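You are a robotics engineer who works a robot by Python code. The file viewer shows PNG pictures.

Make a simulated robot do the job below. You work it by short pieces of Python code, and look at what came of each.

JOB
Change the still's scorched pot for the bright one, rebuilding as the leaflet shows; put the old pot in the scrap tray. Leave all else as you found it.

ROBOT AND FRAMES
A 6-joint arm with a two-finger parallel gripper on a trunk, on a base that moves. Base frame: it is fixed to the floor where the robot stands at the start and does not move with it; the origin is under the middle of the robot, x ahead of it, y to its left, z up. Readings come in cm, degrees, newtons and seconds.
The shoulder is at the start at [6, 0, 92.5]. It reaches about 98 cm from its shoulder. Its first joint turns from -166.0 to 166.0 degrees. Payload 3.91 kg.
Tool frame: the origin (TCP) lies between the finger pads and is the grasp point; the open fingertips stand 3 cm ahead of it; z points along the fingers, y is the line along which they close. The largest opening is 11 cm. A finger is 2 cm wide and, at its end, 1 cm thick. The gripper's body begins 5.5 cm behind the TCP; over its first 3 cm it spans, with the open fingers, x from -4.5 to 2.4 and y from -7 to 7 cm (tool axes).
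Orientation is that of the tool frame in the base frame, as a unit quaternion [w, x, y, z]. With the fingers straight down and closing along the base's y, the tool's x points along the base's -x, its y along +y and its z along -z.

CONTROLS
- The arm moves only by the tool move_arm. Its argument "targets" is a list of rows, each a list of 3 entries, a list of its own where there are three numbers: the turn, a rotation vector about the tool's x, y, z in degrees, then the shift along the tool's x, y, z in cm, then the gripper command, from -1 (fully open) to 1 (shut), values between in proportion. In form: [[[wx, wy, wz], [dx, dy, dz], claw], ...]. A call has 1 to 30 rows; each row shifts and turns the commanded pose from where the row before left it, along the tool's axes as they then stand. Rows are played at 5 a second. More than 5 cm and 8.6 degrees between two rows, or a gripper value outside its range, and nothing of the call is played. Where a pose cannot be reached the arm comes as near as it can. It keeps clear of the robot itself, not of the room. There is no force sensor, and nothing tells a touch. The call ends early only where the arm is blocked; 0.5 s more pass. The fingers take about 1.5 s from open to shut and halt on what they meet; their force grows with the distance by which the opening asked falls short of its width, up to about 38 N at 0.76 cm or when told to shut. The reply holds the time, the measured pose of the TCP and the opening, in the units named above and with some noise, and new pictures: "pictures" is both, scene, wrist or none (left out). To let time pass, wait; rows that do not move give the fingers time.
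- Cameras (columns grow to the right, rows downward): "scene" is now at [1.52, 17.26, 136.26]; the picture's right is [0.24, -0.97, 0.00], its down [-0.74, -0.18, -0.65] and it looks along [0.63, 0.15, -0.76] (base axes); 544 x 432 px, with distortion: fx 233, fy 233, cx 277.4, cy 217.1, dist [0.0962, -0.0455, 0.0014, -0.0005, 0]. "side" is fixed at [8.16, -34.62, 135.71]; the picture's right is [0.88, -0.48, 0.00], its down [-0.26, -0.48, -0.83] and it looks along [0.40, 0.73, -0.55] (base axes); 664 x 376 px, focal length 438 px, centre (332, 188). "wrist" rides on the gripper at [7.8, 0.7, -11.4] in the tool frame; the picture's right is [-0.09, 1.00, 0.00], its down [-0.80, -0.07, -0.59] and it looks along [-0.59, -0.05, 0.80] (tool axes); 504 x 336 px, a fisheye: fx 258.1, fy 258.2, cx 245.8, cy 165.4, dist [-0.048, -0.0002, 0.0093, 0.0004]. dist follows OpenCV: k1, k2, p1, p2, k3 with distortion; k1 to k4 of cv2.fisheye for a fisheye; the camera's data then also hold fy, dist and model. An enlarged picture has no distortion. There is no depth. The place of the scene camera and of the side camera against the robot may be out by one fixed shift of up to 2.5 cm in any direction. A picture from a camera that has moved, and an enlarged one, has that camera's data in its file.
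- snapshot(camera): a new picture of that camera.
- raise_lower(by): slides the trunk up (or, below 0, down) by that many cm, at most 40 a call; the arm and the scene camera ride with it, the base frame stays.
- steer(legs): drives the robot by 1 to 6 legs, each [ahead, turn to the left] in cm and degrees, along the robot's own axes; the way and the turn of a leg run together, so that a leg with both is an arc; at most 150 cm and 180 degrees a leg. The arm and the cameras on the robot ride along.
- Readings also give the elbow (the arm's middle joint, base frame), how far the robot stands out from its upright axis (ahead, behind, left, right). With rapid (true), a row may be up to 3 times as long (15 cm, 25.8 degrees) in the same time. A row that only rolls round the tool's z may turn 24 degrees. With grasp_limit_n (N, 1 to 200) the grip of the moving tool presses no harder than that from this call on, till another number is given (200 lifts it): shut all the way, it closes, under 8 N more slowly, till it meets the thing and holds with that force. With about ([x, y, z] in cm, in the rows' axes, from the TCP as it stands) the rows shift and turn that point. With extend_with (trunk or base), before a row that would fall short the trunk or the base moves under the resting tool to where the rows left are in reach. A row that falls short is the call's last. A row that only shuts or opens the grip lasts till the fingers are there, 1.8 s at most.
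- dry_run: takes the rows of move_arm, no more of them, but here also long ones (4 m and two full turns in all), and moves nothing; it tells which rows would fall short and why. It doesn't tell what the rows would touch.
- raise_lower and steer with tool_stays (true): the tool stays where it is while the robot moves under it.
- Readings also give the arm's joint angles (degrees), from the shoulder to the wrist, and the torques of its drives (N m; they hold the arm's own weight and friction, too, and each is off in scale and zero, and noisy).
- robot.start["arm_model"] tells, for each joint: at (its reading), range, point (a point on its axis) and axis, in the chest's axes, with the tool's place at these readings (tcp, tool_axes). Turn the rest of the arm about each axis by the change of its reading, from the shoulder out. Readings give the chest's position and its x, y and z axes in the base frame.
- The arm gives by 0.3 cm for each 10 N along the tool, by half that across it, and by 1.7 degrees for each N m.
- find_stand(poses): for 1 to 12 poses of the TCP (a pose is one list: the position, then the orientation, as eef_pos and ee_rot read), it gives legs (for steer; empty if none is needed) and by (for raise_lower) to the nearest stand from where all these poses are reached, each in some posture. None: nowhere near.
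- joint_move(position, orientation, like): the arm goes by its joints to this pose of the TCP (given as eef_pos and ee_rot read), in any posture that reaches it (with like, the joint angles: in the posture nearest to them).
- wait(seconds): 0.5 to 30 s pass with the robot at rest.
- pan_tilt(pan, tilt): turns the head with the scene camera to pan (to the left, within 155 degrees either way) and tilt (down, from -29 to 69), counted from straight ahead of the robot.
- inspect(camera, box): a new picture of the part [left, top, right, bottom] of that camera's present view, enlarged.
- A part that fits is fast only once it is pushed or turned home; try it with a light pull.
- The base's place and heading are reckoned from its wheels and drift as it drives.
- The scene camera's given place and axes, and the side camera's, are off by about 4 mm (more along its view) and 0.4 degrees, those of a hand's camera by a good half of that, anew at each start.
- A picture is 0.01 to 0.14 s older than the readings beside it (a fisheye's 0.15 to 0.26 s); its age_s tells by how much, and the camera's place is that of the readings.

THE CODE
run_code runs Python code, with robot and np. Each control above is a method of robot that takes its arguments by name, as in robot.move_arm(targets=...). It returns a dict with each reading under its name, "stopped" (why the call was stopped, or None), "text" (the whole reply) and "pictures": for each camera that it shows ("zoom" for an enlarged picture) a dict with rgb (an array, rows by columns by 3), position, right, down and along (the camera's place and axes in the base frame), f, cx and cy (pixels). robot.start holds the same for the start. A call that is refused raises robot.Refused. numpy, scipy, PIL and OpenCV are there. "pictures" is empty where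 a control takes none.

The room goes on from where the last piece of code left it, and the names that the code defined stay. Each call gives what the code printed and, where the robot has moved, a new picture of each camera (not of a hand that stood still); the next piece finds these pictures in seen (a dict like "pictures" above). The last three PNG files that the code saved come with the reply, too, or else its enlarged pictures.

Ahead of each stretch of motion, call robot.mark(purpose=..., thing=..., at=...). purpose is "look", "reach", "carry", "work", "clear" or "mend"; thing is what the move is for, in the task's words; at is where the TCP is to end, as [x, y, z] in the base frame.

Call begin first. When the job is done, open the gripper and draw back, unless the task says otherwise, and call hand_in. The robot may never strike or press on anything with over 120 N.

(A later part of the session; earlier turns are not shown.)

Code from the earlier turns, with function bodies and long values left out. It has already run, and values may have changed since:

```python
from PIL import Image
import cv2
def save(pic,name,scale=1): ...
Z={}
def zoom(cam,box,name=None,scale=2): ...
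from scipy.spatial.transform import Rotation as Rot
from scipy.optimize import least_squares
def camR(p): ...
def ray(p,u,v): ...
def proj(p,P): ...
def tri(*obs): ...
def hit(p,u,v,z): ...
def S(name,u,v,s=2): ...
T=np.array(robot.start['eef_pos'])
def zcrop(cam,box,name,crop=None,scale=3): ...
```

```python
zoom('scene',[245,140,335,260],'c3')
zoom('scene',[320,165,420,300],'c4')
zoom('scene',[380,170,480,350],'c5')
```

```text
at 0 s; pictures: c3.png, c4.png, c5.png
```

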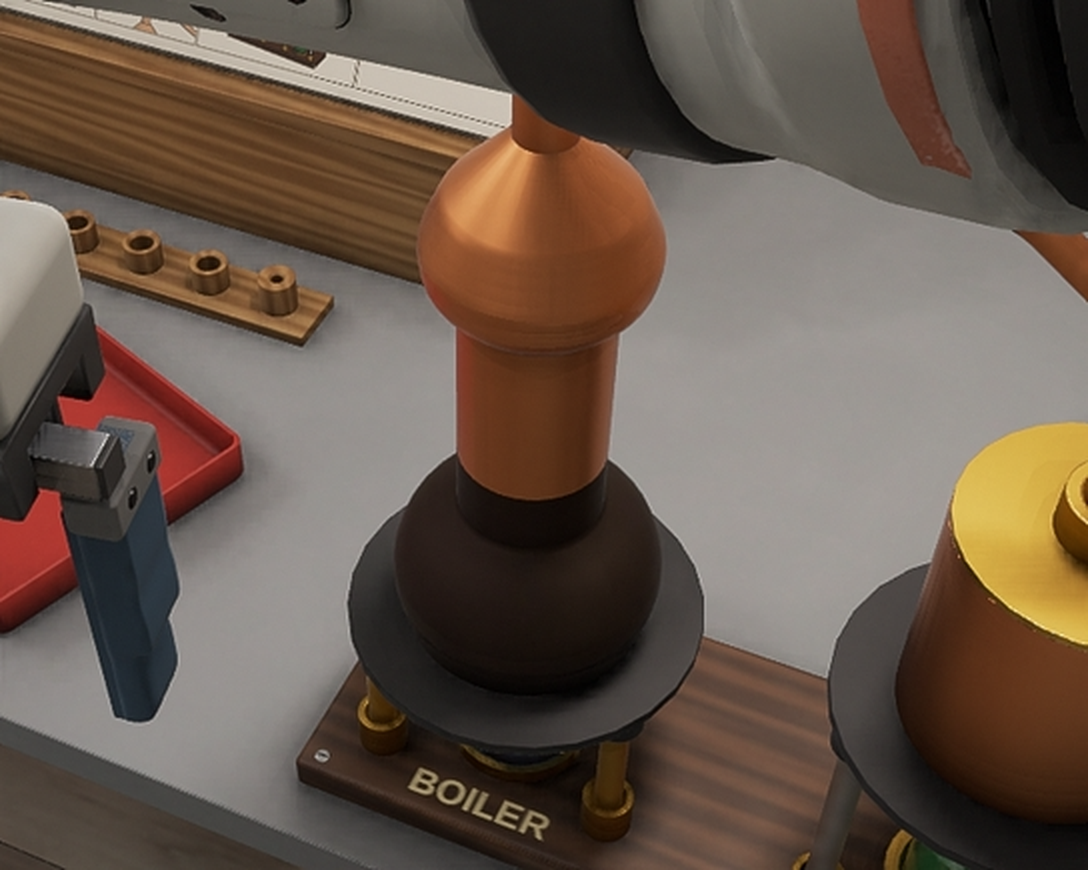

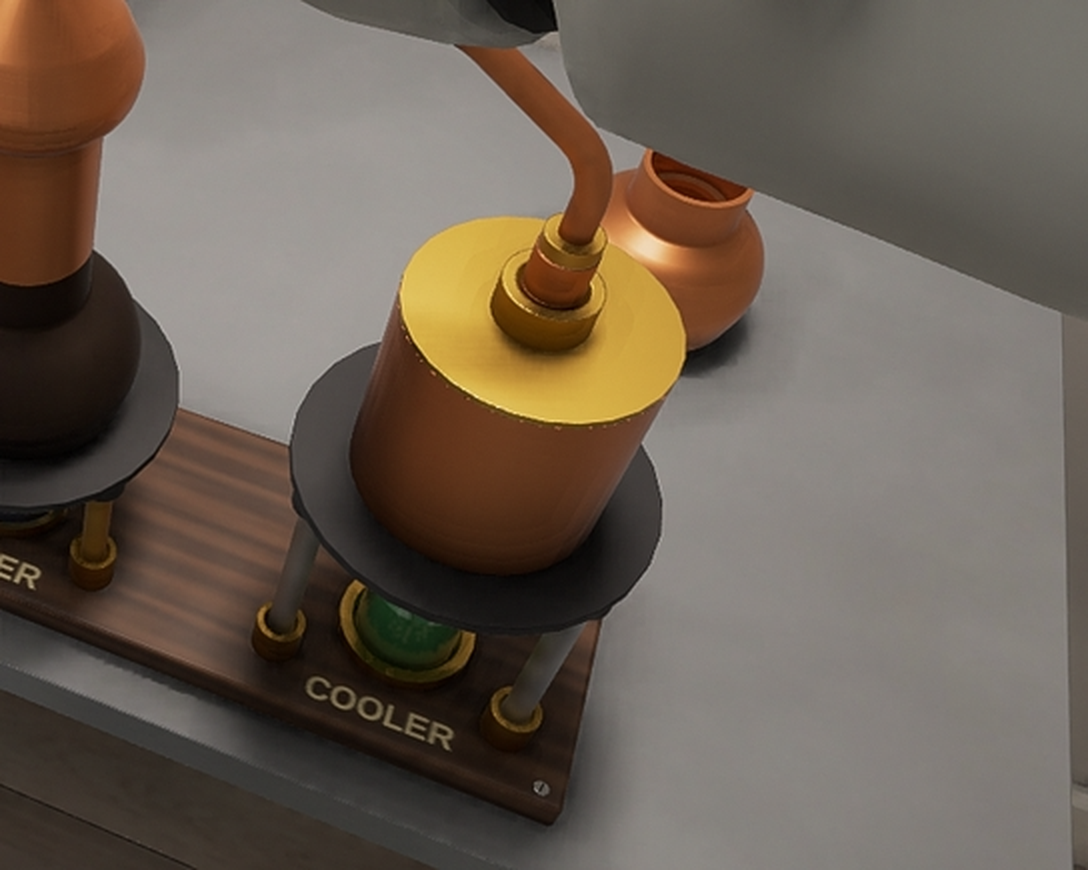

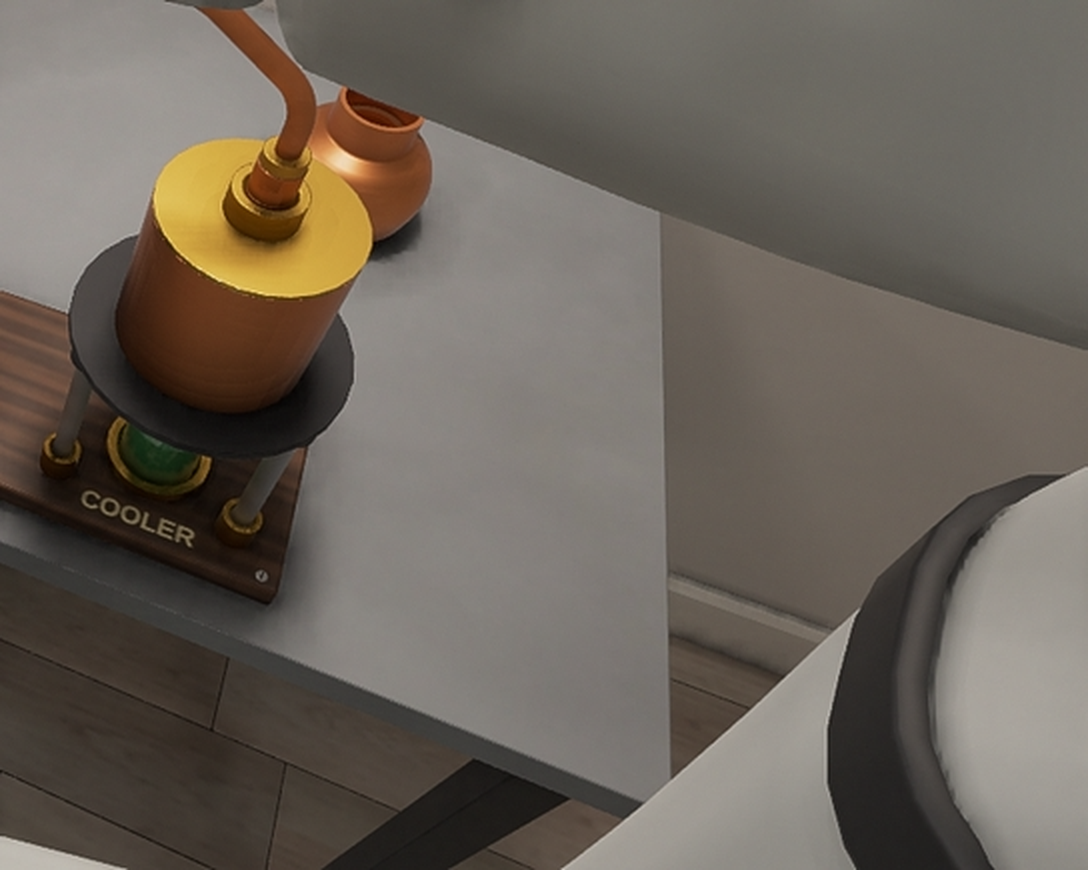

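```python
def q2R(q): return Rot.from_quat([q[1],q[2],q[3],q[0]]).as_matrix()
def R2q(R): x,y,z,w=Rot.from_matrix(R).as_quat(); return [w,x,y,z]
T0=(np.array(robot.start['eef_pos']),q2R(robot.start['ee_rot']))
ps=[robot.snapshot(camera='side') for i in range(6)]
print([ (r['eef_pos'],r['ee_rot'],r['joint torques']) for r in ps])
def kind(p):
    pos=np.array(p['position'])
    if np.linalg.norm(pos-[8.16,-34.62,135.71])<0.5: return 'side'
    return p.get('kind') or ('scene' if np.hypot(pos[0],pos[1]-12)<12 and pos[2]>100 and abs(p['right'][2])<0.01 and p.get('model')!='fisheye' and p['rgb'].shape[1]==544 else 'wrist')
CAL=np.zeros(21)
def cor(p,c=None):
    c=CAL if c is None else c
    k=kind(p); i={'side':0,'scene':6,'wrist':12}[k]
    R=camR(p); q=dict(p); q['kind']=k
    q['position']=np.array(p['position'])+R.T@c[i:i+3]+(c[18:21] if k!='wrist' else 0)
    R2=Rot.from_rotvec(np.radians(c[i+3:i+6])).as_matrix()@R
    q['right'],q['down'],q['along']=R2
    return q
print({k:kind(p) for k,p in Z.items()})
# obs: (picname,u,v,point,toolpose or None)
OBS=[]
def ob(pt,*a,T=None,s=2):
    for n,u,v in a: OBS.append((n,u/s,v/s,pt,T))
ob('Ls',('s3',394,156),('c3',322,756),('w1',892,348))
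ob('Rs',('s3',659,725),('c4',542,789),('w1',444,310))
ob('tLF',('s2',91,207),('c2',52,437),('w2',768,449))
ob('h1',('s2',802,348),('c2',993,163))
ob('h2',('s2',764,311),('c2',913,144))
ob('h3',('s2',729,269),('c2',833,122))
ob('g1',('s4',467,267),('c2',625,410),('w1',493,567),T=T0)
ob('g2',('s4',441,237),('c2',511,389),('w1',662,557),T=T0)
ob('g3',('s4',383,165),('c2',243,338),('w2',238,705),T=T0)
ob('g4',('s4',361,140),('c2',135,319),('w2',506,689),T=T0)
ob('led',('s4',378,80),('c2',288,259),('w1',932,749),T=T0)
ob('fs1',('s4',600,364),('c2',821,425),T=T0)
ob('fs2',('s4',653,354),('c2',842,381),T=T0)
ob('tpp',('s4',478,499),('c2',316,580),('w2',290,339),T=T0)
ob('tmp',('s4',556,484),('c2',354,517),('w2',278,437),T=T0)
ob('tpm',('w1',684,312),T=T0)
ob('tmm',('w1',703,375),T=T0)
PTS={'tpp':[1,5.5,3],'tmp':[-1,5.5,3],'tpm':[1,-5.5,3],'tmm':[-1,-5.5,3]}
def extra(P):
    r=[]
    r+=[(P['tpp'][1]-5.5)/.05,(P['tmp'][1]-5.5)/.05,(P['tpm'][1]+5.5)/.05,(P['tmm'][1]+5.5)/.05]
    r+=[(P[k][2]-3)/.1 for k in ('tpp','tmp','tpm','tmm')]
    r+=[(P['tpp'][0]+P['tmp'][0])/.03,(P['tpm'][0]+P['tmm'][0])/.03,(P['tpp'][0]-P['tpm'][0])/.03]
    r+=[(P['tpp'][2]-P[k][2])/.02 for k in ('tmp','tpm','tmm')]
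    r+=list((P['g1']*[1,-1,1]-P['g4'])/.03)+list((P['g2']*[1,-1,1]-P['g3'])/.03)+[(P['g1'][0]-P['g2'][0])/.03,(P['g1'][2]-P['g2'][2])/.03]
    r+=list((P['fs1']*[-1,1,1]-P['fs2'])/.04)
    r+=[(P['Ls'][2]-P['Rs'][2])/.03,(P['h2'][2]-P['h3'][2])/.03]
    return r
def bundle(verbose=True):
    global CAL
    names=sorted({o[3] for o in OBS})
    for n in names:
        if n not in PTS:
            oo=[o for o in OBS if o[3]==n]; T=oo[0][4]
            oo=[o for o in oo if o[4] is T]
            X=tri(*[(cor(Z[o[0]]),o[1],o[2]) for o in oo])[0]
            PTS[n]=X if T is None else T[1].T@(X-T[0])
    sig=np.array([.3,.3,.5,.3,.3,.3]*2+[.2,.2,.3,.2,.2,.2]+[1.2]*3)
    def res(x):
        c=x[:21]; P={n:x[21+3*i:24+3*i] for i,n in enumerate(names)}
        C={n:cor(Z[n],c) for n in {o[0] for o in OBS}}
        r=[]
        for n,u,v,pt,T in OBS:
            X=P[pt] if T is None else T[0]+T[1]@P[pt]
            d=np.linalg.norm(X-C[n]['position'])
            s=np.hypot(1.0,C[n]['f']*0.03/d)
            r+=list((proj(C[n],X)[0]-[u,v])/s)
        return np.r_[r,c/sig,extra(P)]
    s=least_squares(res,np.r_[CAL,np.concatenate([PTS[n] for n in names])],loss='soft_l1',f_scale=2)
    CAL=s.x[:21]
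    for i,n in enumerate(names): PTS[n]=s.x[21+3*i:24+3*i]
    sd=np.sqrt(np.diag(np.linalg.inv(s.jac.T@s.jac)))
    if verbose:
        print('CAL',CAL.round(2))
        for i,n in enumerate(names): print(n,PTS[n].round(2),sd[21+3*i:24+3*i].round(2))
        r=s.fun[:2*len(OBS)].reshape(-1,2)
        print('rms',r.std().round(2),[(o[0],o[3],e.round(1).tolist()) for o,e in zip(OBS,r) if np.abs(e).max()>1.8])
bundle()
```

```text
Traceback (most recent call last):
  File "code8", line 5, in <module>
    print([ (r['eef_pos'],r['ee_rot'],r['joint torques']) for r in ps])
             ~^^^^^^^^^^^
KeyError: 'eef_pos'
at 0 s; pictures: none, as the robot has not moved
```

```python
print(ps[0].keys())
def kind(p):
    if 'kind' in p: return p['kind']
    pos=np.array(p['position'])
    if np.linalg.norm(pos-[8.16,-34.62,135.71])<0.5: return 'side'
    return 'scene' if p['rgb'].shape[1]==544 else 'wrist'
CAL=np.zeros(21)
def cor(p,c=None):
    c=CAL if c is None else c
    k=kind(p); i={'side':0,'scene':6,'wrist':12}[k]
    R=camR(p); q=dict(p); q['kind']=k
    q['position']=np.array(p['position'])+R.T@c[i:i+3]+(c[18:21] if k!='wrist' else 0)
    R2=Rot.from_rotvec(np.radians(c[i+3:i+6])).as_matrix()@R
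    q['right'],q['down'],q['along']=R2
    return q
print({k:kind(p) for k,p in Z.items()})
OBS=[]
def ob(pt,*a,T=None,s=2):
    for n,u,v in a: OBS.append((n,u/s,v/s,pt,T))
ob('Ls',('s3',394,156),('c3',322,756),('w1',892,348))
ob('Rs',('s3',659,725),('c4',542,789),('w1',444,310))
ob('tLF',('s2',91,207),('c2',52,437),('w2',768,449))
ob('h1',('s2',802,348),('c2',993,163))
ob('h2',('s2',764,311),('c2',913,144))
ob('h3',('s2',729,269),('c2',833,122))
ob('g1',('s4',467,267),('c2',625,410),('w1',493,567),T=T0)
ob('g2',('s4',441,237),('c2',511,389),('w1',662,557),T=T0)
ob('g3',('s4',383,165),('c2',243,338),('w2',238,705),T=T0)
ob('g4',('s4',361,140),('c2',135,319),('w2',506,689),T=T0)
ob('led',('s4',378,80),('c2',288,259),('w1',932,749),T=T0)
ob('fs1',('s4',600,364),('c2',821,425),T=T0)
ob('fs2',('s4',653,354),('c2',842,381),T=T0)
ob('tpp',('s4',478,499),('c2',316,580),('w2',290,339),T=T0)
ob('tmp',('s4',556,484),('c2',354,517),('w2',278,437),T=T0)
ob('tpm',('w1',684,312),T=T0)
ob('tmm',('w1',703,375),T=T0)
PTS={'tpp':[1,5.5,3],'tmp':[-1,5.5,3],'tpm':[1,-5.5,3],'tmm':[-1,-5.5,3]}
def extra(P):
    r=[]
    r+=[(P['tpp'][1]-5.5)/.05,(P['tmp'][1]-5.5)/.05,(P['tpm'][1]+5.5)/.05,(P['tmm'][1]+5.5)/.05]
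    r+=[(P[k][2]-3)/.1 for k in ('tpp','tmp','tpm','tmm')]
    r+=[(P['tpp'][0]+P['tmp'][0])/.03,(P['tpm'][0]+P['tmm'][0])/.03,(P['tpp'][0]-P['tpm'][0])/.03]
    r+=[(P['tpp'][2]-P[k][2])/.02 for k in ('tmp','tpm','tmm')]
    r+=list((P['g1']*[1,-1,1]-P['g4'])/.03)+list((P['g2']*[1,-1,1]-P['g3'])/.03)+[(P['g1'][0]-P['g2'][0])/.03,(P['g1'][2]-P['g2'][2])/.03]
    r+=list((P['fs1']*[-1,1,1]-P['fs2'])/.04)
    r+=[(P['Ls'][2]-P['Rs'][2])/.03,(P['h2'][2]-P['h3'][2])/.03]
    return r
def bundle(verbose=True):
    global CAL
    names=sorted({o[3] for o in OBS})
    for n in names:
        if n not in PTS:
            oo=[o for o in OBS if o[3]==n]; T=oo[0][4]
            oo=[o for o in oo if o[4] is T]
            X=tri(*[(cor(Z[o[0]]),o[1],o[2]) for o in oo])[0]
            PTS[n]=X if T is None else T[1].T@(X-T[0])
    sig=np.array([.3,.3,.5,.3,.3,.3]*2+[.2,.2,.3,.2,.2,.2]+[1.2]*3)
    def res(x):
        c=x[:21]; P={n:x[21+3*i:24+3*i] for i,n in enumerate(names)}
        C={n:cor(Z[n],c) for n in {o[0] for o in OBS}}
        r=[]
        for n,u,v,pt,T in OBS:
            X=P[pt] if T is None else T[0]+T[1]@P[pt]
            d=np.linalg.norm(X-C[n]['position'])
            s=np.hypot(1.0,C[n]['f']*0.03/d)
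            r+=list((proj(C[n],X)[0]-[u,v])/s)
        return np.r_[r,c/sig,extra(P)]
    s=least_squares(res,np.r_[CAL,np.concatenate([PTS[n] for n in names])],loss='soft_l1',f_scale=2)
    CAL=s.x[:21]
    for i,n in enumerate(names): PTS[n]=s.x[21+3*i:24+3*i]
    sd=np.sqrt(np.diag(np.linalg.inv(s.jac.T@s.jac)))
    if verbose:
        print('CAL',CAL.round(2))
        for i,n in enumerate(names): print(n,PTS[n].round(2),sd[21+3*i:24+3*i].round(2))
        r=s.fun[:2*len(OBS)].reshape(-1,2)
        print('rms',r.std().round(2),[(o[0],o[3],e.round(1).tolist()) for o,e in zip(OBS,r) if np.abs(e).max()>1.8])
bundle()
```

```text
dict_keys(['stopped', 'text', 'taken', 'pictures'])
{'s1': 'side', 's2': 'side', 'c1': 'scene', 's3': 'side', 's4': 'side', 'w1': 'wrist', 'c2': 'scene', 'w2': 'wrist', 'l1': 'side', 'l2': 'side', 'np': 'side', 'c3': 'scene', 'c4': 'scene', 'c5': 'scene'}
CAL [-0.11 -0.09  0.52 -0.16 -0.13 -0.06  0.26  0.03 -0.29 -0.39  0.45 -0.05
  0.28  0.05  0.01 -0.12  0.1   0.07 -0.66 -0.53  0.71]
Ls [40.92 32.88 73.95] [0.2  0.15 0.28]
Rs [34.51 -1.18 73.95] [0.17 0.26 0.28]
fs1 [ 0.54 -7.11 -4.77] [0.03 0.08 0.09]
fs2 [-0.55 -7.1  -4.77] [0.03 0.08 0.09]
g1 [ 2.3  -4.57 -6.3 ] [0.04 0.04 0.08]
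g2 [ 2.3 -2.5 -6.3] [0.04 0.03 0.08]
g3 [ 2.3   2.51 -6.3 ] [0.04 0.03 0.08]
g4 [ 2.31  4.57 -6.29] [0.04 0.04 0.08]
h1 [70.57 44.54 74.97] [0.47 0.29 0.4 ]
h2 [71.28 48.79 74.71] [0.47 0.3  0.4 ]
h3 [72.04 53.15 74.71] [0.48 0.33 0.4 ]
led [ 2.43  0.66 -8.68] [0.06 0.03 0.09]
tLF [46.4  79.7  72.54] [0.36 0.6  0.52]
tmm [-0.93 -5.53  3.  ] [0.04 0.05 0.05]
tmp [-0.93  5.51  3.  ] [0.03 0.04 0.05]
tpm [ 0.94 -5.51  3.  ] [0.03 0.04 0.05]
tpp [0.93 5.49 3.  ] [0.03 0.04 0.05]
rms 0.39 [('c2', 'tpp', [-1.9, 0.8])]
at 0 s; pictures: none, as the robot has not moved
```

```python
def C(n): return cor(Z[n])
def R_(n,u,v,s=2): return ray(C(n),u/s,v/s)
def H(n,u,v,z,s=2): return hit(C(n),u/s,v/s,z)
def sil(ax,n,u,v,s=2):
    o,d=R_(n,u,v,s); dh=d[:2]; t=((np.array(ax)-o[:2])@dh)/(dh@dh); P=o+t*d
    w=P[:2]-ax; return float(np.sign(dh[0]*w[1]-dh[1]*w[0])*np.linalg.norm(w)),float(P[2])
def axis_fit(obs,x0):
    def res(x): return [abs(sil(x[:2],*o)[0])-x[2] for o in obs]
    s=least_squares(res,x0); return s.x.round(2),s.fun.round(2)
def front(ax,r,n,u,v,s=2,back=False):
    o,d=R_(n,u,v,s); a=d[:2]@d[:2]; w=o[:2]-ax; b=w@d[:2]; c=w@w-r*r
    t=(-b+(1 if back else -1)*np.sqrt(max(b*b-a*c,0)))/a; return round(float(o[2]+t*d[2]),2)
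def circ_fit(obs,x0,fixz=None):
    def res(x):
        z=x[2] if fixz is None else fixz
        r=[]
        for o in obs:
            oo,d=R_(*o); P=oo+d*(z-oo[2])/d[2]; r.append(np.linalg.norm(P[:2]-x[:2])-x[3])
        return r+[(x[2]-z)]
    s=least_squares(res,x0); return s.x.round(2),s.fun.round(2)
a,e=axis_fit([('s2',492,230),('s2',491,390),('s2',658,230),('s2',651,390),('c3',456,340),('c3',457,450),('c3',619,340),('c3',608,455)],[45,25,2.7]);print('col',a,e)
B=a[:2]
for nm,l,r_,fr in [('thermo',(551,100),(603,100),(577,97)),('thermo low',(546,300),(598,300),(572,320)),('red',(538,335),(603,335),(570,356)),('brass',(532,390),(606,390),(568,441)),('T',(529,480),None,(565,524)),('collar',(522,525),(606,525),(565,551)),('headneck',(520,580),(605,580),(562,618))]:
    sl=sil(B,'s1',*l); sr=sil(B,'s1',*r_) if r_ else (-sl[0],0); rad=(sl[0]-sr[0])/2
    print(nm,'r',round(rad,2),'off',round((sl[0]+sr[0])/2,2),'z',front(B,rad,'s1',*fr))
print('head',sil(B,'s2',456,148),sil(B,'s2',705,148),sil(B,'c3',418,245),sil(B,'c3',667,245))
print('head/col',front(B,2.75,'s2',575,245),front(B,2.75,'c3',537,355))
print('col/pot',front(B,2.75,'s2',570,425),front(B,2.75,'c3',532,500))
print('neck base',front(B,2.75,'s2',570,489),front(B,2.75,'c3',530,547))
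print('pot',sil(B,'s2',421,530),sil(B,'c3',396,570),sil(B,'c3',661,570))
print('ring',circ_fit([('s2',368,595),('s2',400,665),('s2',500,715),('s2',600,722),('s2',400,527),('c3',349,600),('c3',704,610),('c3',530,749),('c3',400,710),('c3',660,705),('c3',670,530)],[45,25,84,7]))
a,e=axis_fit([('s2',797,535),('s2',879,545),('c4',530,255),('c4',594,280)],[41,5,1]);print('cooler tube',a,e); K=a[:2]
print('collar',sil(K,'s2',803,505),sil(K,'s2',883,505),front(K,1.1,'s2',842,540),front(K,1.1,'s2',842,518))
print('lid',circ_fit([('s3',609,100),('s3',899,120),('s3',770,204),('s3',660,180),('s3',670,37),('c4',401,280),('c4',686,350),('c4',560,426),('c4',500,216)],[41,5,95,5]))
print('dist',np.linalg.norm(B-K),np.degrees(np.arctan2(*(B-K)[::-1])))
print('newpot rim',circ_fit([('np',655,190,2.2),('np',760,133,2.2),('np',972,280,2.2),('np',870,347,2.2),('np',730,303,2.2),('np',890,175,2.2),('c4',643,163),('c4',700,204),('c4',750,196)],[66,0,82,2.7]))
```

```text
col [44.65 24.62  2.81] [-0.01 -0.02 -0.04  0.01  0.02  0.01  0.02  0.  ]
thermo r 0.59 off -0.04 z 118.28
thermo low r 0.61 off -0.07 z 113.15
red r 0.77 off -0.06 z 112.34
brass r 0.89 off -0.06 z 110.29
T r 0.85 off 0.0 z 108.16
collar r 1.04 off -0.04 z 107.54
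headneck r 1.06 off -0.05 z 105.78
head (4.024800383555993, 101.07820572996253) (-4.161156135118591, 101.31940971544697) (4.067765395660399, 101.50834020483603) (-4.109324945083954, 101.85757648214432)
head/col 98.95 99.0
col/pot 91.94 91.96
neck base 89.28 89.38
pot (5.314145677846759, 85.59475110266499) (5.309479319602991, 85.2292395671488) (-5.30032826810203, 85.90728564788279)
ring (array([44.78, 24.68, 82.59,  7.43]), array([-0.02,  0.06,  0.08,  0.04,  0.09, -0.1 , -0.06, -0.1 ,  0.03,
       -0.07,  0.05,  0.  ]))
cooler tube [40.99  5.03  1.11] [-0.02 -0.02  0.02  0.02]
collar (1.011460532201172, 99.96518138735667) (-1.066182050055658, 100.2557240711622) 99.75 100.45
lid (array([41.04,  5.05, 96.16,  5.  ]), array([-0.03, -0.07, -0.09,  0.15, -0.08, -0.02,  0.01, -0.  ,  0.13,
        0.  ]))
dist 19.928966355533845 79.41743279491703
newpot rim (array([67.11, -6.86, 82.44,  2.82]), array([ 0.  ,  0.02, -0.02,  0.03,  0.08, -0.01,  0.02, -0.11, -0.  ,
        0.  ]))
at 0 s; pictures: none, as the robot has not moved
```

```python
E=np.r_[(K-B)/np.linalg.norm(K-B),0]; N=np.array([-E[1],E[0],0]); print(E,N)
def onplane(n,u,v,s=2):
    o,d=R_(n,u,v,s); t=(np.r_[B,0]-o)@N/(d@N); P=o+t*d; return round((P-np.r_[B,0])@E,2),round(P[2],2)
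def rect(pic,O,ex,ey,w,h,ppc=30):
    uu,vv=np.meshgrid(np.arange(int(w*ppc))/ppc,np.arange(int(h*ppc))/ppc)
    P=np.array(O)+uu.reshape(-1,1)*np.array(ex)+vv.reshape(-1,1)*np.array(ey)
    m=proj(pic,P).reshape(uu.shape+(2,)).astype(np.float32)-0.5
    return cv2.remap(pic['rgb'],m[...,0],m[...,1],cv2.INTER_CUBIC)
zoom('side',[320,70,440,240],'s5')
im=rect(C('s5'),np.r_[B,114]-4*E,E,[0,0,-1],28,20,40)
for i in range(0,28,2): cv2.line(im,(i*40,0),(i*40,800),(0,255,255),1); cv2.putText(im,str(i-4),(i*40+2,12),0,.45,(0,0,0))
for j in range(0,20,2): cv2.line(im,(0,j*40),(1120,j*40),(0,255,255),1); cv2.putText(im,str(114-j),(2,j*40+14),0,.45,(0,0,0))
Image.fromarray(im).save('pipe.png')
TZ=72.5
sd=cor(robot.start['pictures']['side']); sc=cor(robot.start['pictures']['scene'])
ims=[]
for p in (sd,sc):
    im=rect(p,[105,90,TZ],[0,-1,0],[-1,0,0],130,85,5)
    for y in range(-40,91,10): cv2.line(im,((90-y)*5,0),((90-y)*5,425),(0,255,255),1); cv2.putText(im,str(y),((90-y)*5+2,12),0,.4,(255,0,0))
    for x in range(20,106,10): cv2.line(im,(0,(105-x)*5),(650,(105-x)*5),(0,255,255),1); cv2.putText(im,str(x),(2,(105-x)*5-2),0,.4,(255,0,0))
    ims.append(im)
Image.fromarray(np.vstack(ims)).resize((975,1275)).save('top.png')
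print('tray',tri((C('s2'),283/2,431/2),(C('c2'),652/2,550/2)),H('s2',313,260,74.5),H('c2',950,350,74.5),H('c2',652,550,74.5))
```

```text
[-0.18365227 -0.98299127  0.        ] [ 0.98299127 -0.18365227  0.        ]
tray (array([44.93, 50.45, 74.82]), [0.08, 0.08]) [53.45 64.97 74.5 ] [58.75 42.71 74.5 ] [45.25 50.65 74.5 ]
at 0 s; pictures: s5.png, pipe.png, top.png
```

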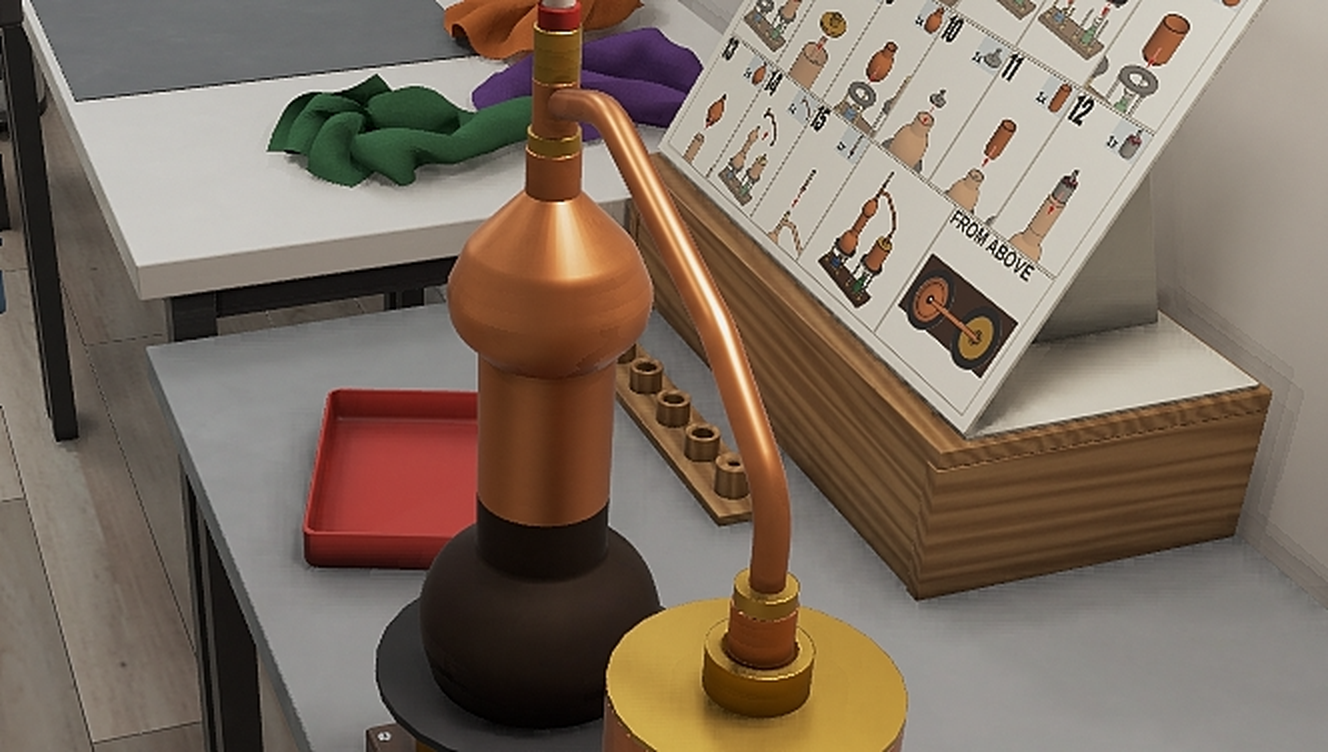

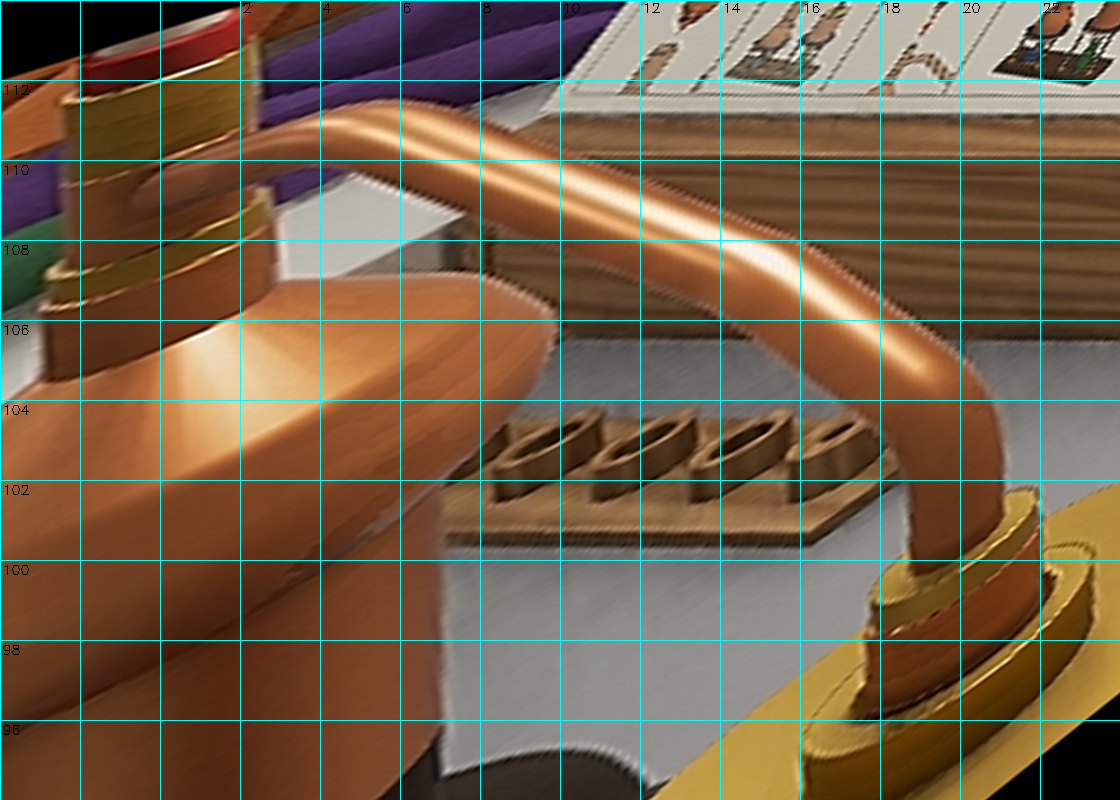

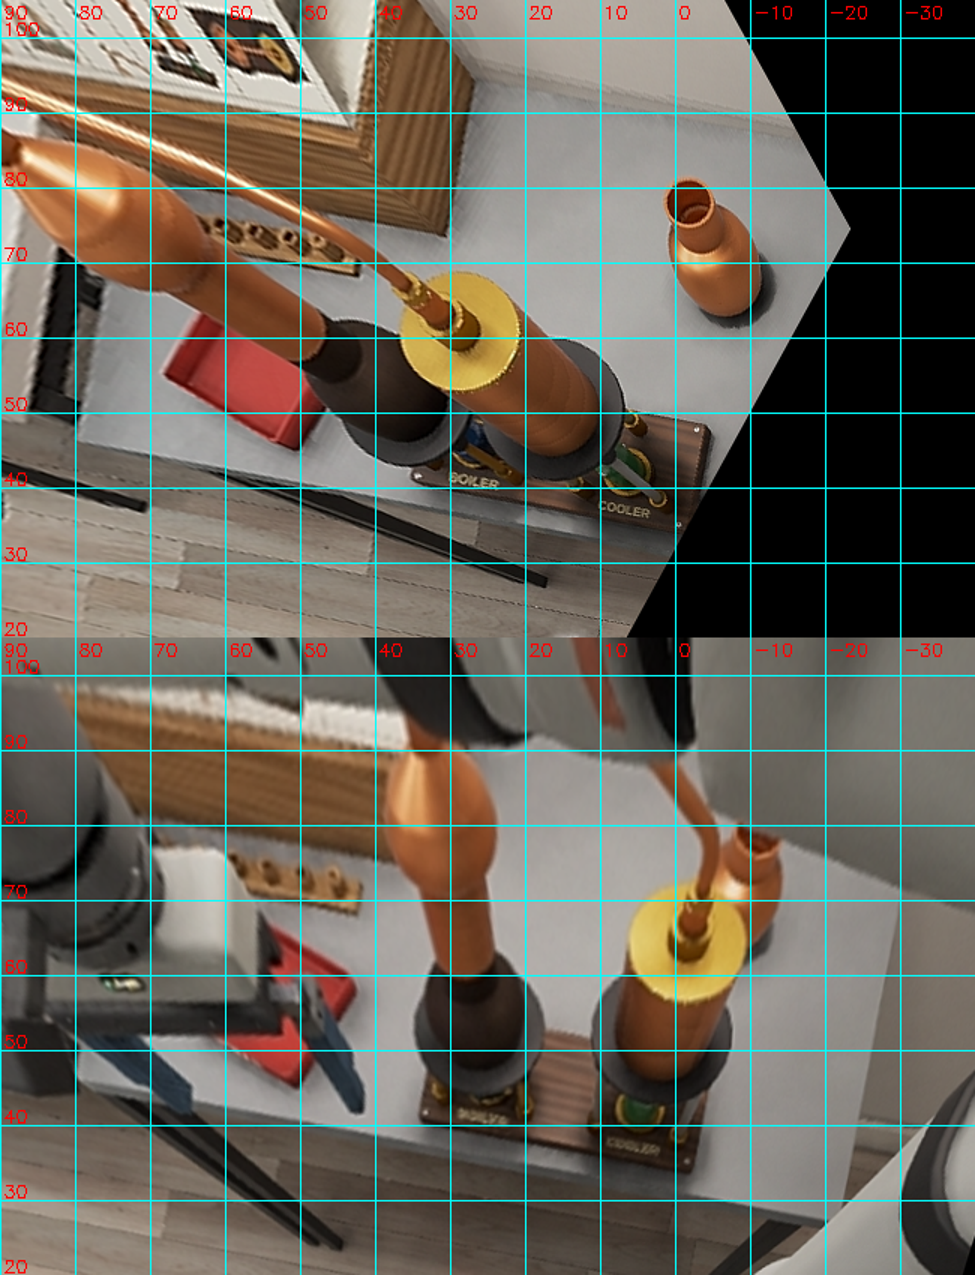

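```python
AM=robot.start['arm_model']
Q0=np.array(AM['at']); AP=np.array(AM['point']); AX=np.array(AM['axis'],float); RG=np.array(AM['range'])
TC=np.array(AM['tcp']); TA=np.array(AM['tool_axes']).T
def fk(q,cz):
    R=np.eye(3); t=np.zeros(3); pts=[]
    for i in range(7):
        pts.append(R@AP[i]+t)
        if i==2: continue
        Ri=Rot.from_rotvec(AX[i]/np.linalg.norm(AX[i])*np.radians(q[i]-Q0[i])).as_matrix()
        t=t+R@(AP[i]-Ri@AP[i]); R=R@Ri
    c=np.array([-0.03,0,cz])
    return R@TC+t+c,R@TA,np.array(pts)+c
IDX=[0,1,3,4,5,6]
def ik(P,R,cz,q0):
    def full(x): q=np.zeros(7); q[IDX]=x; return q
    def res(x):
        p,r,_=fk(full(x),cz); return np.r_[p-P,20*Rot.from_matrix(r@R.T).as_rotvec(),1e-4*(x-np.array(q0)[IDX])]
    s=least_squares(res,np.array(q0,float)[IDX]); return full(s.x),np.linalg.norm(s.fun[:6])
def unit(v): v=np.array(v,float); return v/np.linalg.norm(v)
def frame(z,x):
    z=unit(z); x=unit(np.array(x)-z*(np.array(x)@z)); return np.c_[x,np.cross(z,x),z]
def down(h): h=np.radians(h); return frame([0,0,-1],[-np.cos(h),-np.sin(h),0])
def tilt(h,dn,camup=False):
    h=np.radians(h); d=np.radians(dn); return frame([np.cos(h)*np.cos(d),np.sin(h)*np.cos(d),-np.sin(d)],[0,0,1 if camup else -1])
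def path_ik(poses,cz,q,n=12,show=True):
    for (nm0,P0,R0),(nm,P1,R1) in zip(poses[:-1],poses[1:]):
        rv=Rot.from_matrix(R0.T@R1).as_rotvec(); mx=0; ok=True
        for s in np.linspace(0,1,n+1)[1:]:
            q2,e=ik(np.array(P0)*(1-s)+np.array(P1)*s,R0@Rot.from_rotvec(rv*s).as_matrix(),cz,q); mx=max(mx,np.abs(q2-q).max()); q=q2
            ok&=bool(e<.05 and all(RG[i,0]<=q[i]<=RG[i,1] for i in IDX))
        pts=fk(q,cz)[2]
        if show: print(nm,'ok' if ok else 'BAD',q[IDX].round(0),'step',round(mx),'elbow',pts[3].round(0),'wrist',pts[5].round(0))
    return q
B3=np.r_[B,0]; K3=np.r_[K,0]; UP=np.array([0,0,1.])
tp=unit(9.5*E-3.4*UP)
PG=B3+10*E+108.9*UP
for cz in (118.5,108):
  for sx in (1,-1):
    print('cz',cz,'cam side',sx)
    Rp=frame(N,sx*tp); Rflat=Rot.from_rotvec(-E*np.pi/2).as_matrix()@Rp
    poses=[('s',[23.1,36.1,13.8+cz],down(0)),('thermo',[*B,116],down(20)),('up',[*B,125],down(20)),('rack',[70.6,44.5,80],down(0)),('up',[55,40,115],down(0)),('pre',PG-9*N,Rp),('pipe',PG-2.4*N,Rp),('lift',PG-2.4*N+8*UP,Rp),('flat',[70,16,100],Rflat),('flat',[70,16,75.6],Rflat)]
    path_ik(poses,cz,Q0)
print(Rflat.round(2))
```

```text
cz 118.5 cam side 1
thermo ok [-32.  15. 112.  -0.  52.  12.] step 5 elbow [ 18.   8. 156.] wrist [ 45.  25. 137.]
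up ok [-32.  10. 104.  -0.  66.  12.] step 1 elbow [ 15.   6. 157.] wrist [ 45.  25. 145.]
rack BAD [-35.  98.  11.  -0.  66.  35.] step 25 elbow [ 38.  22. 109.] wrist [ 68.  43. 101.]
up BAD [-39.  39.  76.  -0.  66.  39.] step 14 elbow [ 28.  18. 147.] wrist [ 55.  40. 135.]
pre BAD [ -69.   43.  156. -100.   93.  128.] step 12 elbow [ 17.  28. 145.] wrist [ 14.  20. 109.]
pipe BAD [ -53.   42.  153. -116.   97.  123.] step 1 elbow [ 24.  24. 146.] wrist [ 20.  19. 109.]
lift BAD [ -53.   23.  156. -116.   89.  109.] step 2 elbow [ 18.  15. 154.] wrist [ 20.  19. 117.]
flat BAD [-14.  53.  74.  -0.  53. -46.] step 34 elbow [ 39.   8. 140.] wrist [ 70.  16. 120.]
flat ok [-14.  79.  63.  -0.  39. -46.] step 3 elbow [ 45.  10. 123.] wrist [70. 16. 96.]
cz 118.5 cam side -1
thermo ok [-32.  15. 112.  -0.  52.  12.] step 5 elbow [ 18.   8. 156.] wrist [ 45.  25. 137.]
up ok [-32.  10. 104.  -0.  66.  12.] step 1 elbow [ 15.   6. 157.] wrist [ 45.  25. 145.]
rack BAD [-35.  98.  11.  -0.  66.  35.] step 25 elbow [ 38.  22. 109.] wrist [ 68.  43. 101.]
up BAD [-39.  39.  76.  -0.  66.  39.] step 14 elbow [ 28.  18. 147.] wrist [ 55.  40. 135.]
pre BAD [-69.  43. 156.  80. -93. 128.] step 62 elbow [ 17.  28. 145.] wrist [ 14.  20. 109.]
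pipe BAD [-53.  42. 153.  64. -97. 123.] step 1 elbow [ 24.  24. 146.] wrist [ 20.  19. 109.]
lift BAD [-53.  23. 156.  64. -89. 109.] step 2 elbow [ 18.  15. 154.] wrist [ 20.  19. 117.]
flat BAD [-14.  53.  74. 180. -53. -46.] step 34 elbow [ 39.   8. 140.] wrist [ 70.  16. 120.]
flat BAD [-14.  79.  63. 180. -39. -46.] step 3 elbow [ 45.  10. 123.] wrist [70. 16. 96.]
cz 108 cam side 1
thermo ok [-32.   9. 103.  -0.  68.  12.] step 5 elbow [ 15.   5. 147.] wrist [ 45.  25. 136.]
up ok [-32.   7.  91.  -0.  81.  12.] step 1 elbow [ 13.   5. 147.] wrist [ 45.  25. 145.]
rack BAD [-35.  90.  11.  -0.  77.  35.] step 23 elbow [ 39.  23. 104.] wrist [ 69.  44. 101.]
up ok [-39.  35.  65.  -0.  80.  39.] step 19 elbow [ 26.  17. 138.] wrist [ 55.  40. 135.]
pre BAD [ -69.   16.  159. -101.   89.  105.] step 11 elbow [ 11.  14. 145.] wrist [ 14.  20. 109.]
pipe BAD [ -53.   17.  156. -116.   87.  103.] step 1 elbow [ 15.  12. 145.] wrist [ 20.  19. 109.]
lift BAD [ -53.   -0.  153. -114.   78.   85.] step 2 elbow [  8.   3. 148.] wrist [ 20.  19. 117.]
flat BAD [-14.  45.  71.  -0.  64. -46.] step 23 elbow [ 36.   8. 133.] wrist [ 70.  16. 120.]
flat ok [-14.  66.  71.  -0.  43. -46.] step 2 elbow [ 43.   9. 121.] wrist [70. 16. 96.]
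cz 108 cam side -1
thermo ok [-32.   9. 103.  -0.  68.  12.] step 5 elbow [ 15.   5. 147.] wrist [ 45.  25. 136.]
up ok [-32.   7.  91.  -0.  81.  12.] step 1 elbow [ 13.   5. 147.] wrist [ 45.  25. 145.]
rack BAD [-35.  90.  11.  -0.  77.  35.] step 23 elbow [ 39.  23. 104.] wrist [ 69.  44. 101.]
up ok [-39.  35.  65.  -0.  80.  39.] step 19 elbow [ 26.  17. 138.] wrist [ 55.  40. 135.]
pre BAD [ -69.   16.  159. -101.   89.  285.] step 78 elbow [ 11.  14. 145.] wrist [ 14.  20. 109.]
pipe BAD [ -53.   17.  156. -116.   87.  283.] step 1 elbow [ 15.  12. 145.] wrist [ 20.  19. 109.]
lift BAD [ -53.   -0.  153. -114.   78.  265.] step 2 elbow [  8.   3. 148.] wrist [ 20.  19. 117.]
flat BAD [-14.  45.  71.  -0.  64. 134.] step 23 elbow [ 36.   8. 133.] wrist [ 70.  16. 120.]
flat ok [-14.  66.  71.  -0.  43. 134.] step 2 elbow [ 43.   9. 121.] wrist [70. 16. 96.]
[[ 0.5   0.86 -0.  ]
 [ 0.86 -0.5   0.  ]
 [-0.   -0.   -1.  ]]
at 0 s; pictures: none, as the robot has not moved
```

```python
Rp=frame(N,tp); Rflat=Rot.from_rotvec(-E*np.pi/2).as_matrix()@Rp
def Rz(a): return Rot.from_rotvec([0,0,np.radians(a)]).as_matrix()
print(Rflat.round(2))
for cz in (78,84,89):
    print('cz',cz)
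    Rc=tilt(-10,10)
    poses=[('s',[23.1,36.1,13.8+cz],down(0)),('pre',PG-6*N,Rp),('pipe',PG-2.45*N,Rp),('lift',PG-2.45*N+4*UP,Rp),('right',[48,-5,112],Rz(-20)@Rp),('flat',[50,-14,90],Rz(-50)@Rflat),('flat',[50,-14,75.6],Rz(-50)@Rflat),
     ('up',[42,-12,100],down(-10)),('up',[34,8,106],tilt(-10,45)),('precol',[36,26,97],Rc),('col',[43.7,24.8,95.5],Rc),('lift',[43.7,24.8,100],Rc),('park',[44.5,41.5,77.5],Rc),('back',[37,43,80],Rc),('abovepot',[44.65,24.6,100],down(20)),('pot',[44.65,24.6,93],down(20)),('tray',[54,52,84],down(40)),('mid',[50,20,104],down(20)),('new',[67,-7,104],down(0)),('new',[67,-7,83],down(0)),('mid',[60,15,104],down(10))]
    path_ik(poses,cz,Q0)
```

```text
[[-0.5  -0.86 -0.  ]
 [-0.86  0.5   0.  ]
 [ 0.    0.   -1.  ]]
cz 78
pre ok [-61. -26. 132. -95.  73.  37.] step 9 elbow [ -1. -12. 116.] wrist [ 17.  20. 109.]
pipe ok [-53. -24. 131. -98.  65.  39.] step 1 elbow [ -2. -10. 116.] wrist [ 20.  19. 109.]
lift ok [-53. -25. 125. -95.  64.  31.] step 1 elbow [ -2. -11. 116.] wrist [ 20.  19. 113.]
right ok [ -13.  -23.  125. -103.   45.   38.] step 4 elbow [ -6.  -3. 116.] wrist [ 30.   5. 112.]
flat ok [ 18.   8.  98.  -0.  74. -27.] step 12 elbow [ 15.  -3. 117.] wrist [ 50. -14. 110.]
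flat ok [ 18.  16. 112.  -0.  53. -27.] step 2 elbow [ 20.  -4. 115.] wrist [ 50. -14.  96.]
up ok [18. -4. 96. -0. 88. -8.] step 3 elbow [  7.  -0. 118.] wrist [ 42. -12. 120.]
up ok [-37. -34. 119. -35.  66.  54.] step 9 elbow [ -9. -12. 113.] wrist [ 20.  11. 120.]
precol ok [-71.  -8. 132. -87.  77. 123.] step 7 elbow [  5.  -1. 118.] wrist [ 16.  30. 101.]
col ok [-58.  -3. 130. -95.  66. 126.] step 1 elbow [  7.   1. 118.] wrist [24. 28. 99.]
lift ok [-58.  -6. 125. -92.  66. 117.] step 1 elbow [  6.  -1. 118.] wrist [ 24.  28. 104.]
park ok [-67.  33. 113. -95.  75. 145.] step 3 elbow [ 15.  23. 110.] wrist [25. 45. 81.]
back ok [-77.  29. 114. -87.  80. 143.] step 1 elbow [ 11.  22. 111.] wrist [17. 47. 84.]
abovepot ok [-32.   7.  84.  -0.  89.  12.] step 15 elbow [ 13.   5. 117.] wrist [ 45.  25. 120.]
pot ok [-32.   7.  94.  -0.  78.  12.] step 1 elbow [ 13.   5. 117.] wrist [ 45.  25. 114.]
tray ok [-47.  52.  36.  -0.  92.   7.] step 10 elbow [ 29.  25. 100.] wrist [ 54.  52. 104.]
mid ok [-24.  12.  71.  -0.  97.   4.] step 8 elbow [ 17.   5. 116.] wrist [ 50.  20. 124.]
new BAD [  7.  42.  22.  -0. 116.  -7.] step 13 elbow [ 36.  -3. 105.] wrist [ 67.  -7. 124.]
new ok [ 7. 33. 73. -0. 75. -7.] step 11 elbow [ 31.  -3. 110.] wrist [ 67.  -7. 104.]
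mid ok [-16.  26.  51.  -0. 103.   6.] step 4 elbow [ 26.   6. 112.] wrist [ 60.  15. 124.]
cz 84
pre ok [-61. -23. 140. -98.  74.  48.] step 11 elbow [  0. -11. 122.] wrist [ 17.  20. 109.]
pipe ok [ -53.  -21.  139. -103.   67.   50.] step 1 elbow [ -0.  -9. 123.] wrist [ 20.  19. 109.]
lift ok [ -53.  -23.  134. -100.   65.   42.] step 1 elbow [ -1. -10. 122.] wrist [ 20.  19. 113.]
right ok [ -13.  -21.  133. -112.   48.   51.] step 4 elbow [ -4.  -2. 123.] wrist [ 30.   5. 112.]
flat ok [ 18.  11. 104.  -0.  65. -27.] step 12 elbow [ 16.  -3. 123.] wrist [ 50. -14. 110.]
flat ok [ 18.  21. 115.  -0.  44. -27.] step 2 elbow [ 23.  -5. 120.] wrist [ 50. -14.  96.]
up ok [ 18.  -4. 106.  -0.  78.  -8.] step 3 elbow [  7.  -0. 124.] wrist [ 42. -12. 120.]
up ok [-37. -35. 128. -38.  59.  59.] step 10 elbow [-10. -12. 119.] wrist [ 20.  11. 120.]
precol ok [-71.  -2. 137. -89.  77. 134.] step 8 elbow [  7.   2. 124.] wrist [ 16.  30. 101.]
col ok [ -58.    3.  135. -100.   68.  137.] step 1 elbow [  9.   5. 124.] wrist [24. 28. 99.]
lift ok [-58.  -2. 131. -96.  67. 129.] step 1 elbow [  7.   2. 124.] wrist [ 24.  28. 104.]
park ok [-67.  40. 113. -97.  75. 153.] step 4 elbow [ 17.  26. 112.] wrist [25. 45. 81.]
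back ok [-77.  36. 115. -88.  80. 151.] step 1 elbow [ 12.  26. 114.] wrist [17. 47. 84.]
abovepot ok [-32.   7.  93.  -0.  80.  12.] step 17 elbow [ 13.   5. 123.] wrist [ 45.  25. 120.]
pot ok [-32.   9. 102.  -0.  69.  12.] step 1 elbow [ 14.   5. 123.] wrist [ 45.  25. 114.]
tray ok [-47.  51.  47.  -0.  82.   7.] step 8 elbow [ 29.  25. 106.] wrist [ 54.  52. 104.]
mid ok [-24.  11.  82.  -0.  87.   4.] step 7 elbow [ 16.   5. 123.] wrist [ 50.  20. 124.]
new ok [ 7. 34. 47. -0. 99. -7.] step 6 elbow [ 31.  -3. 115.] wrist [ 67.  -7. 124.]
new ok [ 7. 35. 78. -0. 67. -7.] step 4 elbow [ 32.  -3. 115.] wrist [ 67.  -7. 104.]
mid ok [-16.  23.  65.  -0.  92.   6.] step 3 elbow [ 25.   5. 119.] wrist [ 60.  15. 124.]
cz 89
pre ok [ -61.  -19.  146. -101.   76.   58.] step 11 elbow [  1.  -8. 128.] wrist [ 17.  20. 109.]
pipe ok [ -53.  -17.  144. -107.   69.   60.] step 1 elbow [  1.  -6. 128.] wrist [ 20.  19. 109.]
lift ok [ -53.  -20.  140. -104.   67.   52.] step 1 elbow [ -0.  -8. 128.] wrist [ 20.  19. 113.]
right ok [ -13.  -18.  139. -119.   52.   62.] step 4 elbow [ -2.  -2. 128.] wrist [ 30.   5. 112.]
flat ok [ 18.  13. 109.  -0.  58. -27.] step 13 elbow [ 18.  -4. 127.] wrist [ 50. -14. 110.]
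flat ok [ 18.  26. 117.  -0.  37. -27.] step 2 elbow [ 26.  -6. 123.] wrist [ 50. -14.  96.]
up ok [ 18.  -3. 112.  -0.  71.  -8.] step 3 elbow [  8.  -1. 129.] wrist [ 42. -12. 120.]
up ok [-37. -35. 136. -41.  53.  65.] step 11 elbow [-10. -12. 124.] wrist [ 20.  11. 120.]
precol ok [-71.   4. 140. -92.  77. 144.] step 9 elbow [  8.   6. 129.] wrist [ 16.  30. 101.]
col ok [ -58.    9.  138. -103.   70.  147.] step 1 elbow [ 11.   8. 128.] wrist [24. 28. 99.]
lift ok [ -58.    3.  135. -100.   68.  138.] step 1 elbow [  9.   5. 129.] wrist [ 24.  28. 104.]
park ok [-67.  46. 112. -98.  76. 158.] step 4 elbow [ 18.  29. 114.] wrist [25. 45. 81.]
back ok [-77.  42. 114. -89.  79. 156.] step 1 elbow [ 13.  29. 116.] wrist [17. 47. 84.]
abovepot ok [-32.   8.  99.  -0.  72.  12.] step 19 elbow [ 14.   5. 128.] wrist [ 45.  25. 120.]
pot ok [-32.  11. 107.  -0.  62.  12.] step 1 elbow [ 16.   6. 128.] wrist [ 45.  25. 114.]
tray ok [-47.  53.  52.  -0.  75.   7.] step 8 elbow [ 29.  25. 110.] wrist [ 54.  52. 104.]
mid ok [-24.  11.  90.  -0.  79.   4.] step 7 elbow [ 16.   5. 128.] wrist [ 50.  20. 124.]
new ok [ 7. 32. 58. -0. 90. -7.] step 5 elbow [ 30.  -3. 121.] wrist [ 67.  -7. 124.]
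new ok [ 7. 38. 82. -0. 61. -7.] step 3 elbow [ 33.  -3. 118.] wrist [ 67.  -7. 104.]
mid ok [-16.  23.  73.  -0.  84.   6.] step 3 elbow [ 24.   5. 124.] wrist [ 60.  15. 124.]
at 0 s; pictures: none, as the robot has not moved
```

```python
def G(gap): return float(np.clip(1-2*gap/11,-1,1))
CMD={'P':np.array(robot.start['eef_pos'],float),'R':q2R(robot.start['ee_rot']),'g':-1.0}
LAST={'r':robot.start}
def plan(wps,sm=0.5):
    # wps: (P,R,grip or None,speed cm/s[,deg/s])
    P,R,g=CMD['P'],CMD['R'],CMD['g']; dt=0.02
    Ps=[P];Qs=[Rot.from_matrix(R).as_quat()];Gs=[g]
    for w in wps:
        P1=np.array(w[0],float); R1=R if w[1] is None else w[1]; g1=g if w[2] is None else w[2]; v=w[3]; om=w[4] if len(w)>4 else 38
        rv=Rot.from_matrix(R.T@R1).as_rotvec()
        T=max(np.linalg.norm(P1-P)/v,np.degrees(np.linalg.norm(rv))/om,abs(g1-g)*0.75,dt); n=int(np.ceil(T/dt))
        for s in np.arange(1,n+1)/n:
            Ps.append(P+(P1-P)*s); q=Rot.from_matrix(R@Rot.from_rotvec(rv*s).as_matrix()).as_quat()
            Qs.append(q if q@Qs[-1]>0 else -q); Gs.append(g+(g1-g)*s)
        P,R,g=P1,R1,g1
    A=np.c_[Ps,Qs,Gs]; k=max(int(sm/dt),1)
    A=np.r_[[A[0]]*(k-1),A,[A[-1]]*(k-1)]
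    A=np.array([np.convolve(A[:,j],np.ones(k)/k,'valid') for j in range(8)]).T
    n=int(np.ceil((len(A)-1)*dt/0.2)); ts=np.linspace(0,len(A)-1,n+1)[1:]
    A=np.array([np.interp(ts,np.arange(len(A)),A[:,j]) for j in range(8)]).T
    return [(a[:3],Rot.from_quat(a[3:7]).as_matrix(),float(np.clip(a[7],-1,1))) for a in A]
def rows(path,P=None,R=None):
    P=CMD['P'] if P is None else P; R=CMD['R'] if R is None else R; out=[]
    for P1,R1,g in path:
        out.append([np.degrees(Rot.from_matrix(R.T@R1).as_rotvec()).round(4).tolist(),(R.T@(P1-P)).round(4).tolist(),round(g,4)]); P,R=P1,R1
    return out
def pose(r=None):
    r=r or LAST['r']; return np.array(r['eef_pos'],float),q2R(r['ee_rot'])
def report(r):
    P,R=pose(r)
    print('t',r['time_s'],'pos',P,'err',(P-CMD['P']).round(2),'rot err',np.degrees(Rot.from_matrix(R@CMD['R'].T).as_rotvec()).round(2),'gap',r['finger_gap'],'stopped',r['stopped'],'\n   q',r['joint angles'],'tq',r['joint torques'],'chest',r['chest position'])
def play(path,**kw):
    for i in range(0,len(path),30):
        ch=path[i:i+30]
        r=robot.move_arm(targets=rows(ch),**kw); LAST['r']=r
        CMD['P'],CMD['R'],CMD['g']=ch[-1]
        if r['stopped']: print(r['text']); break
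    report(r); return r
def go(wps,sm=0.5,**kw): return play(plan(wps,sm),**kw)
def grip(g,**kw): return play([(CMD['P'],CMD['R'],g)],**kw)
def dry(wps,sm=0.5):
    p=plan(wps,sm); st=int(np.ceil(len(p)/30)); pp=p[::-1][::st][::-1]
    print(len(p),'rows:',robot.dry_run(targets=rows(pp))['text'])
    q=np.array(LAST['r']['joint angles'],float); cz=LAST['r']['chest position'][2]; Q=[q]
    for P,R,g in p: q,e=ik(P,R,cz,q); Q.append(q)
    Q=np.array(Q)[:,IDX]; print(' min',Q.min(0).round(),'max',Q.max(0).round(),'maxstep',np.abs(np.diff(Q,axis=0)).max(0).round())
    return p
print([onplane('s5',u,v) for u,v in [(640,165),(665,215),(690,265),(712,308)]])
robot.mark(purpose='reach',thing='pipe with thermometer',at=(PG-2.45*N).round(1).tolist())
r=robot.raise_lower(by=-8.5); LAST['r']=r; CMD['P']=CMD['P']+[0,0,-8.5]; report(r)
W=[(PG-8*N-5*E+[0,0,-1],None,None,20)]
W=[(PG-6*N,Rp,G(4),20)]
p=dry(W)
for P,R,g in p[::2]: print(P.round(1),'tip',(P+3*R[:,2]).round(1))
```

```text
[(np.float64(8.13), np.float64(110.05)), (np.float64(10.4), np.float64(109.18)), (np.float64(12.58), np.float64(108.33)), (np.float64(14.43), np.float64(107.65))]
t 1.6 pos [23.16 36.26 97.7 ] err [ 0.01  0.16 -0.13] rot err [0. 0. 0.] gap 10.99 stopped None 
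   q [-64.6, -0.7, 0.0, 105.4, 0.0, 75.2, 64.6] tq [-0.74, -9.5, -1.44, -8.86, 0.21, 0.05, -0.03] chest [0.11, 0.02, 84.0]
17 rows: every row is in reach
 min [-72. -23. 105. -98.  74.  48.] max [-61.  -1. 140.   0.  86.  65.] maxstep [3. 2. 4. 8. 3. 2.]
[23.4 35.8 98. ] tip [23.4 35.8 95. ]
[24.8 33.7 99.2] tip [25.3 33.3 96.2]
[ 26.7  30.9 100.7] tip [27.7 30.2 98. ]
[ 28.6  28.1 102.2] tip [30.2 27.2 99.8]
[ 30.5  25.3 103.7] tip [ 32.5  24.3 101.8]
[ 32.4  22.5 105.3] tip [ 34.8  21.5 103.9]
[ 34.3  19.7 106.8] tip [ 37.   18.8 106. ]
[ 36.2  17.  108.3] tip [ 39.1  16.3 108. ]
[ 36.9  15.9 108.9] tip [ 39.9  15.3 108.9]
at 2 s; pictures: scene, wrist, side
```

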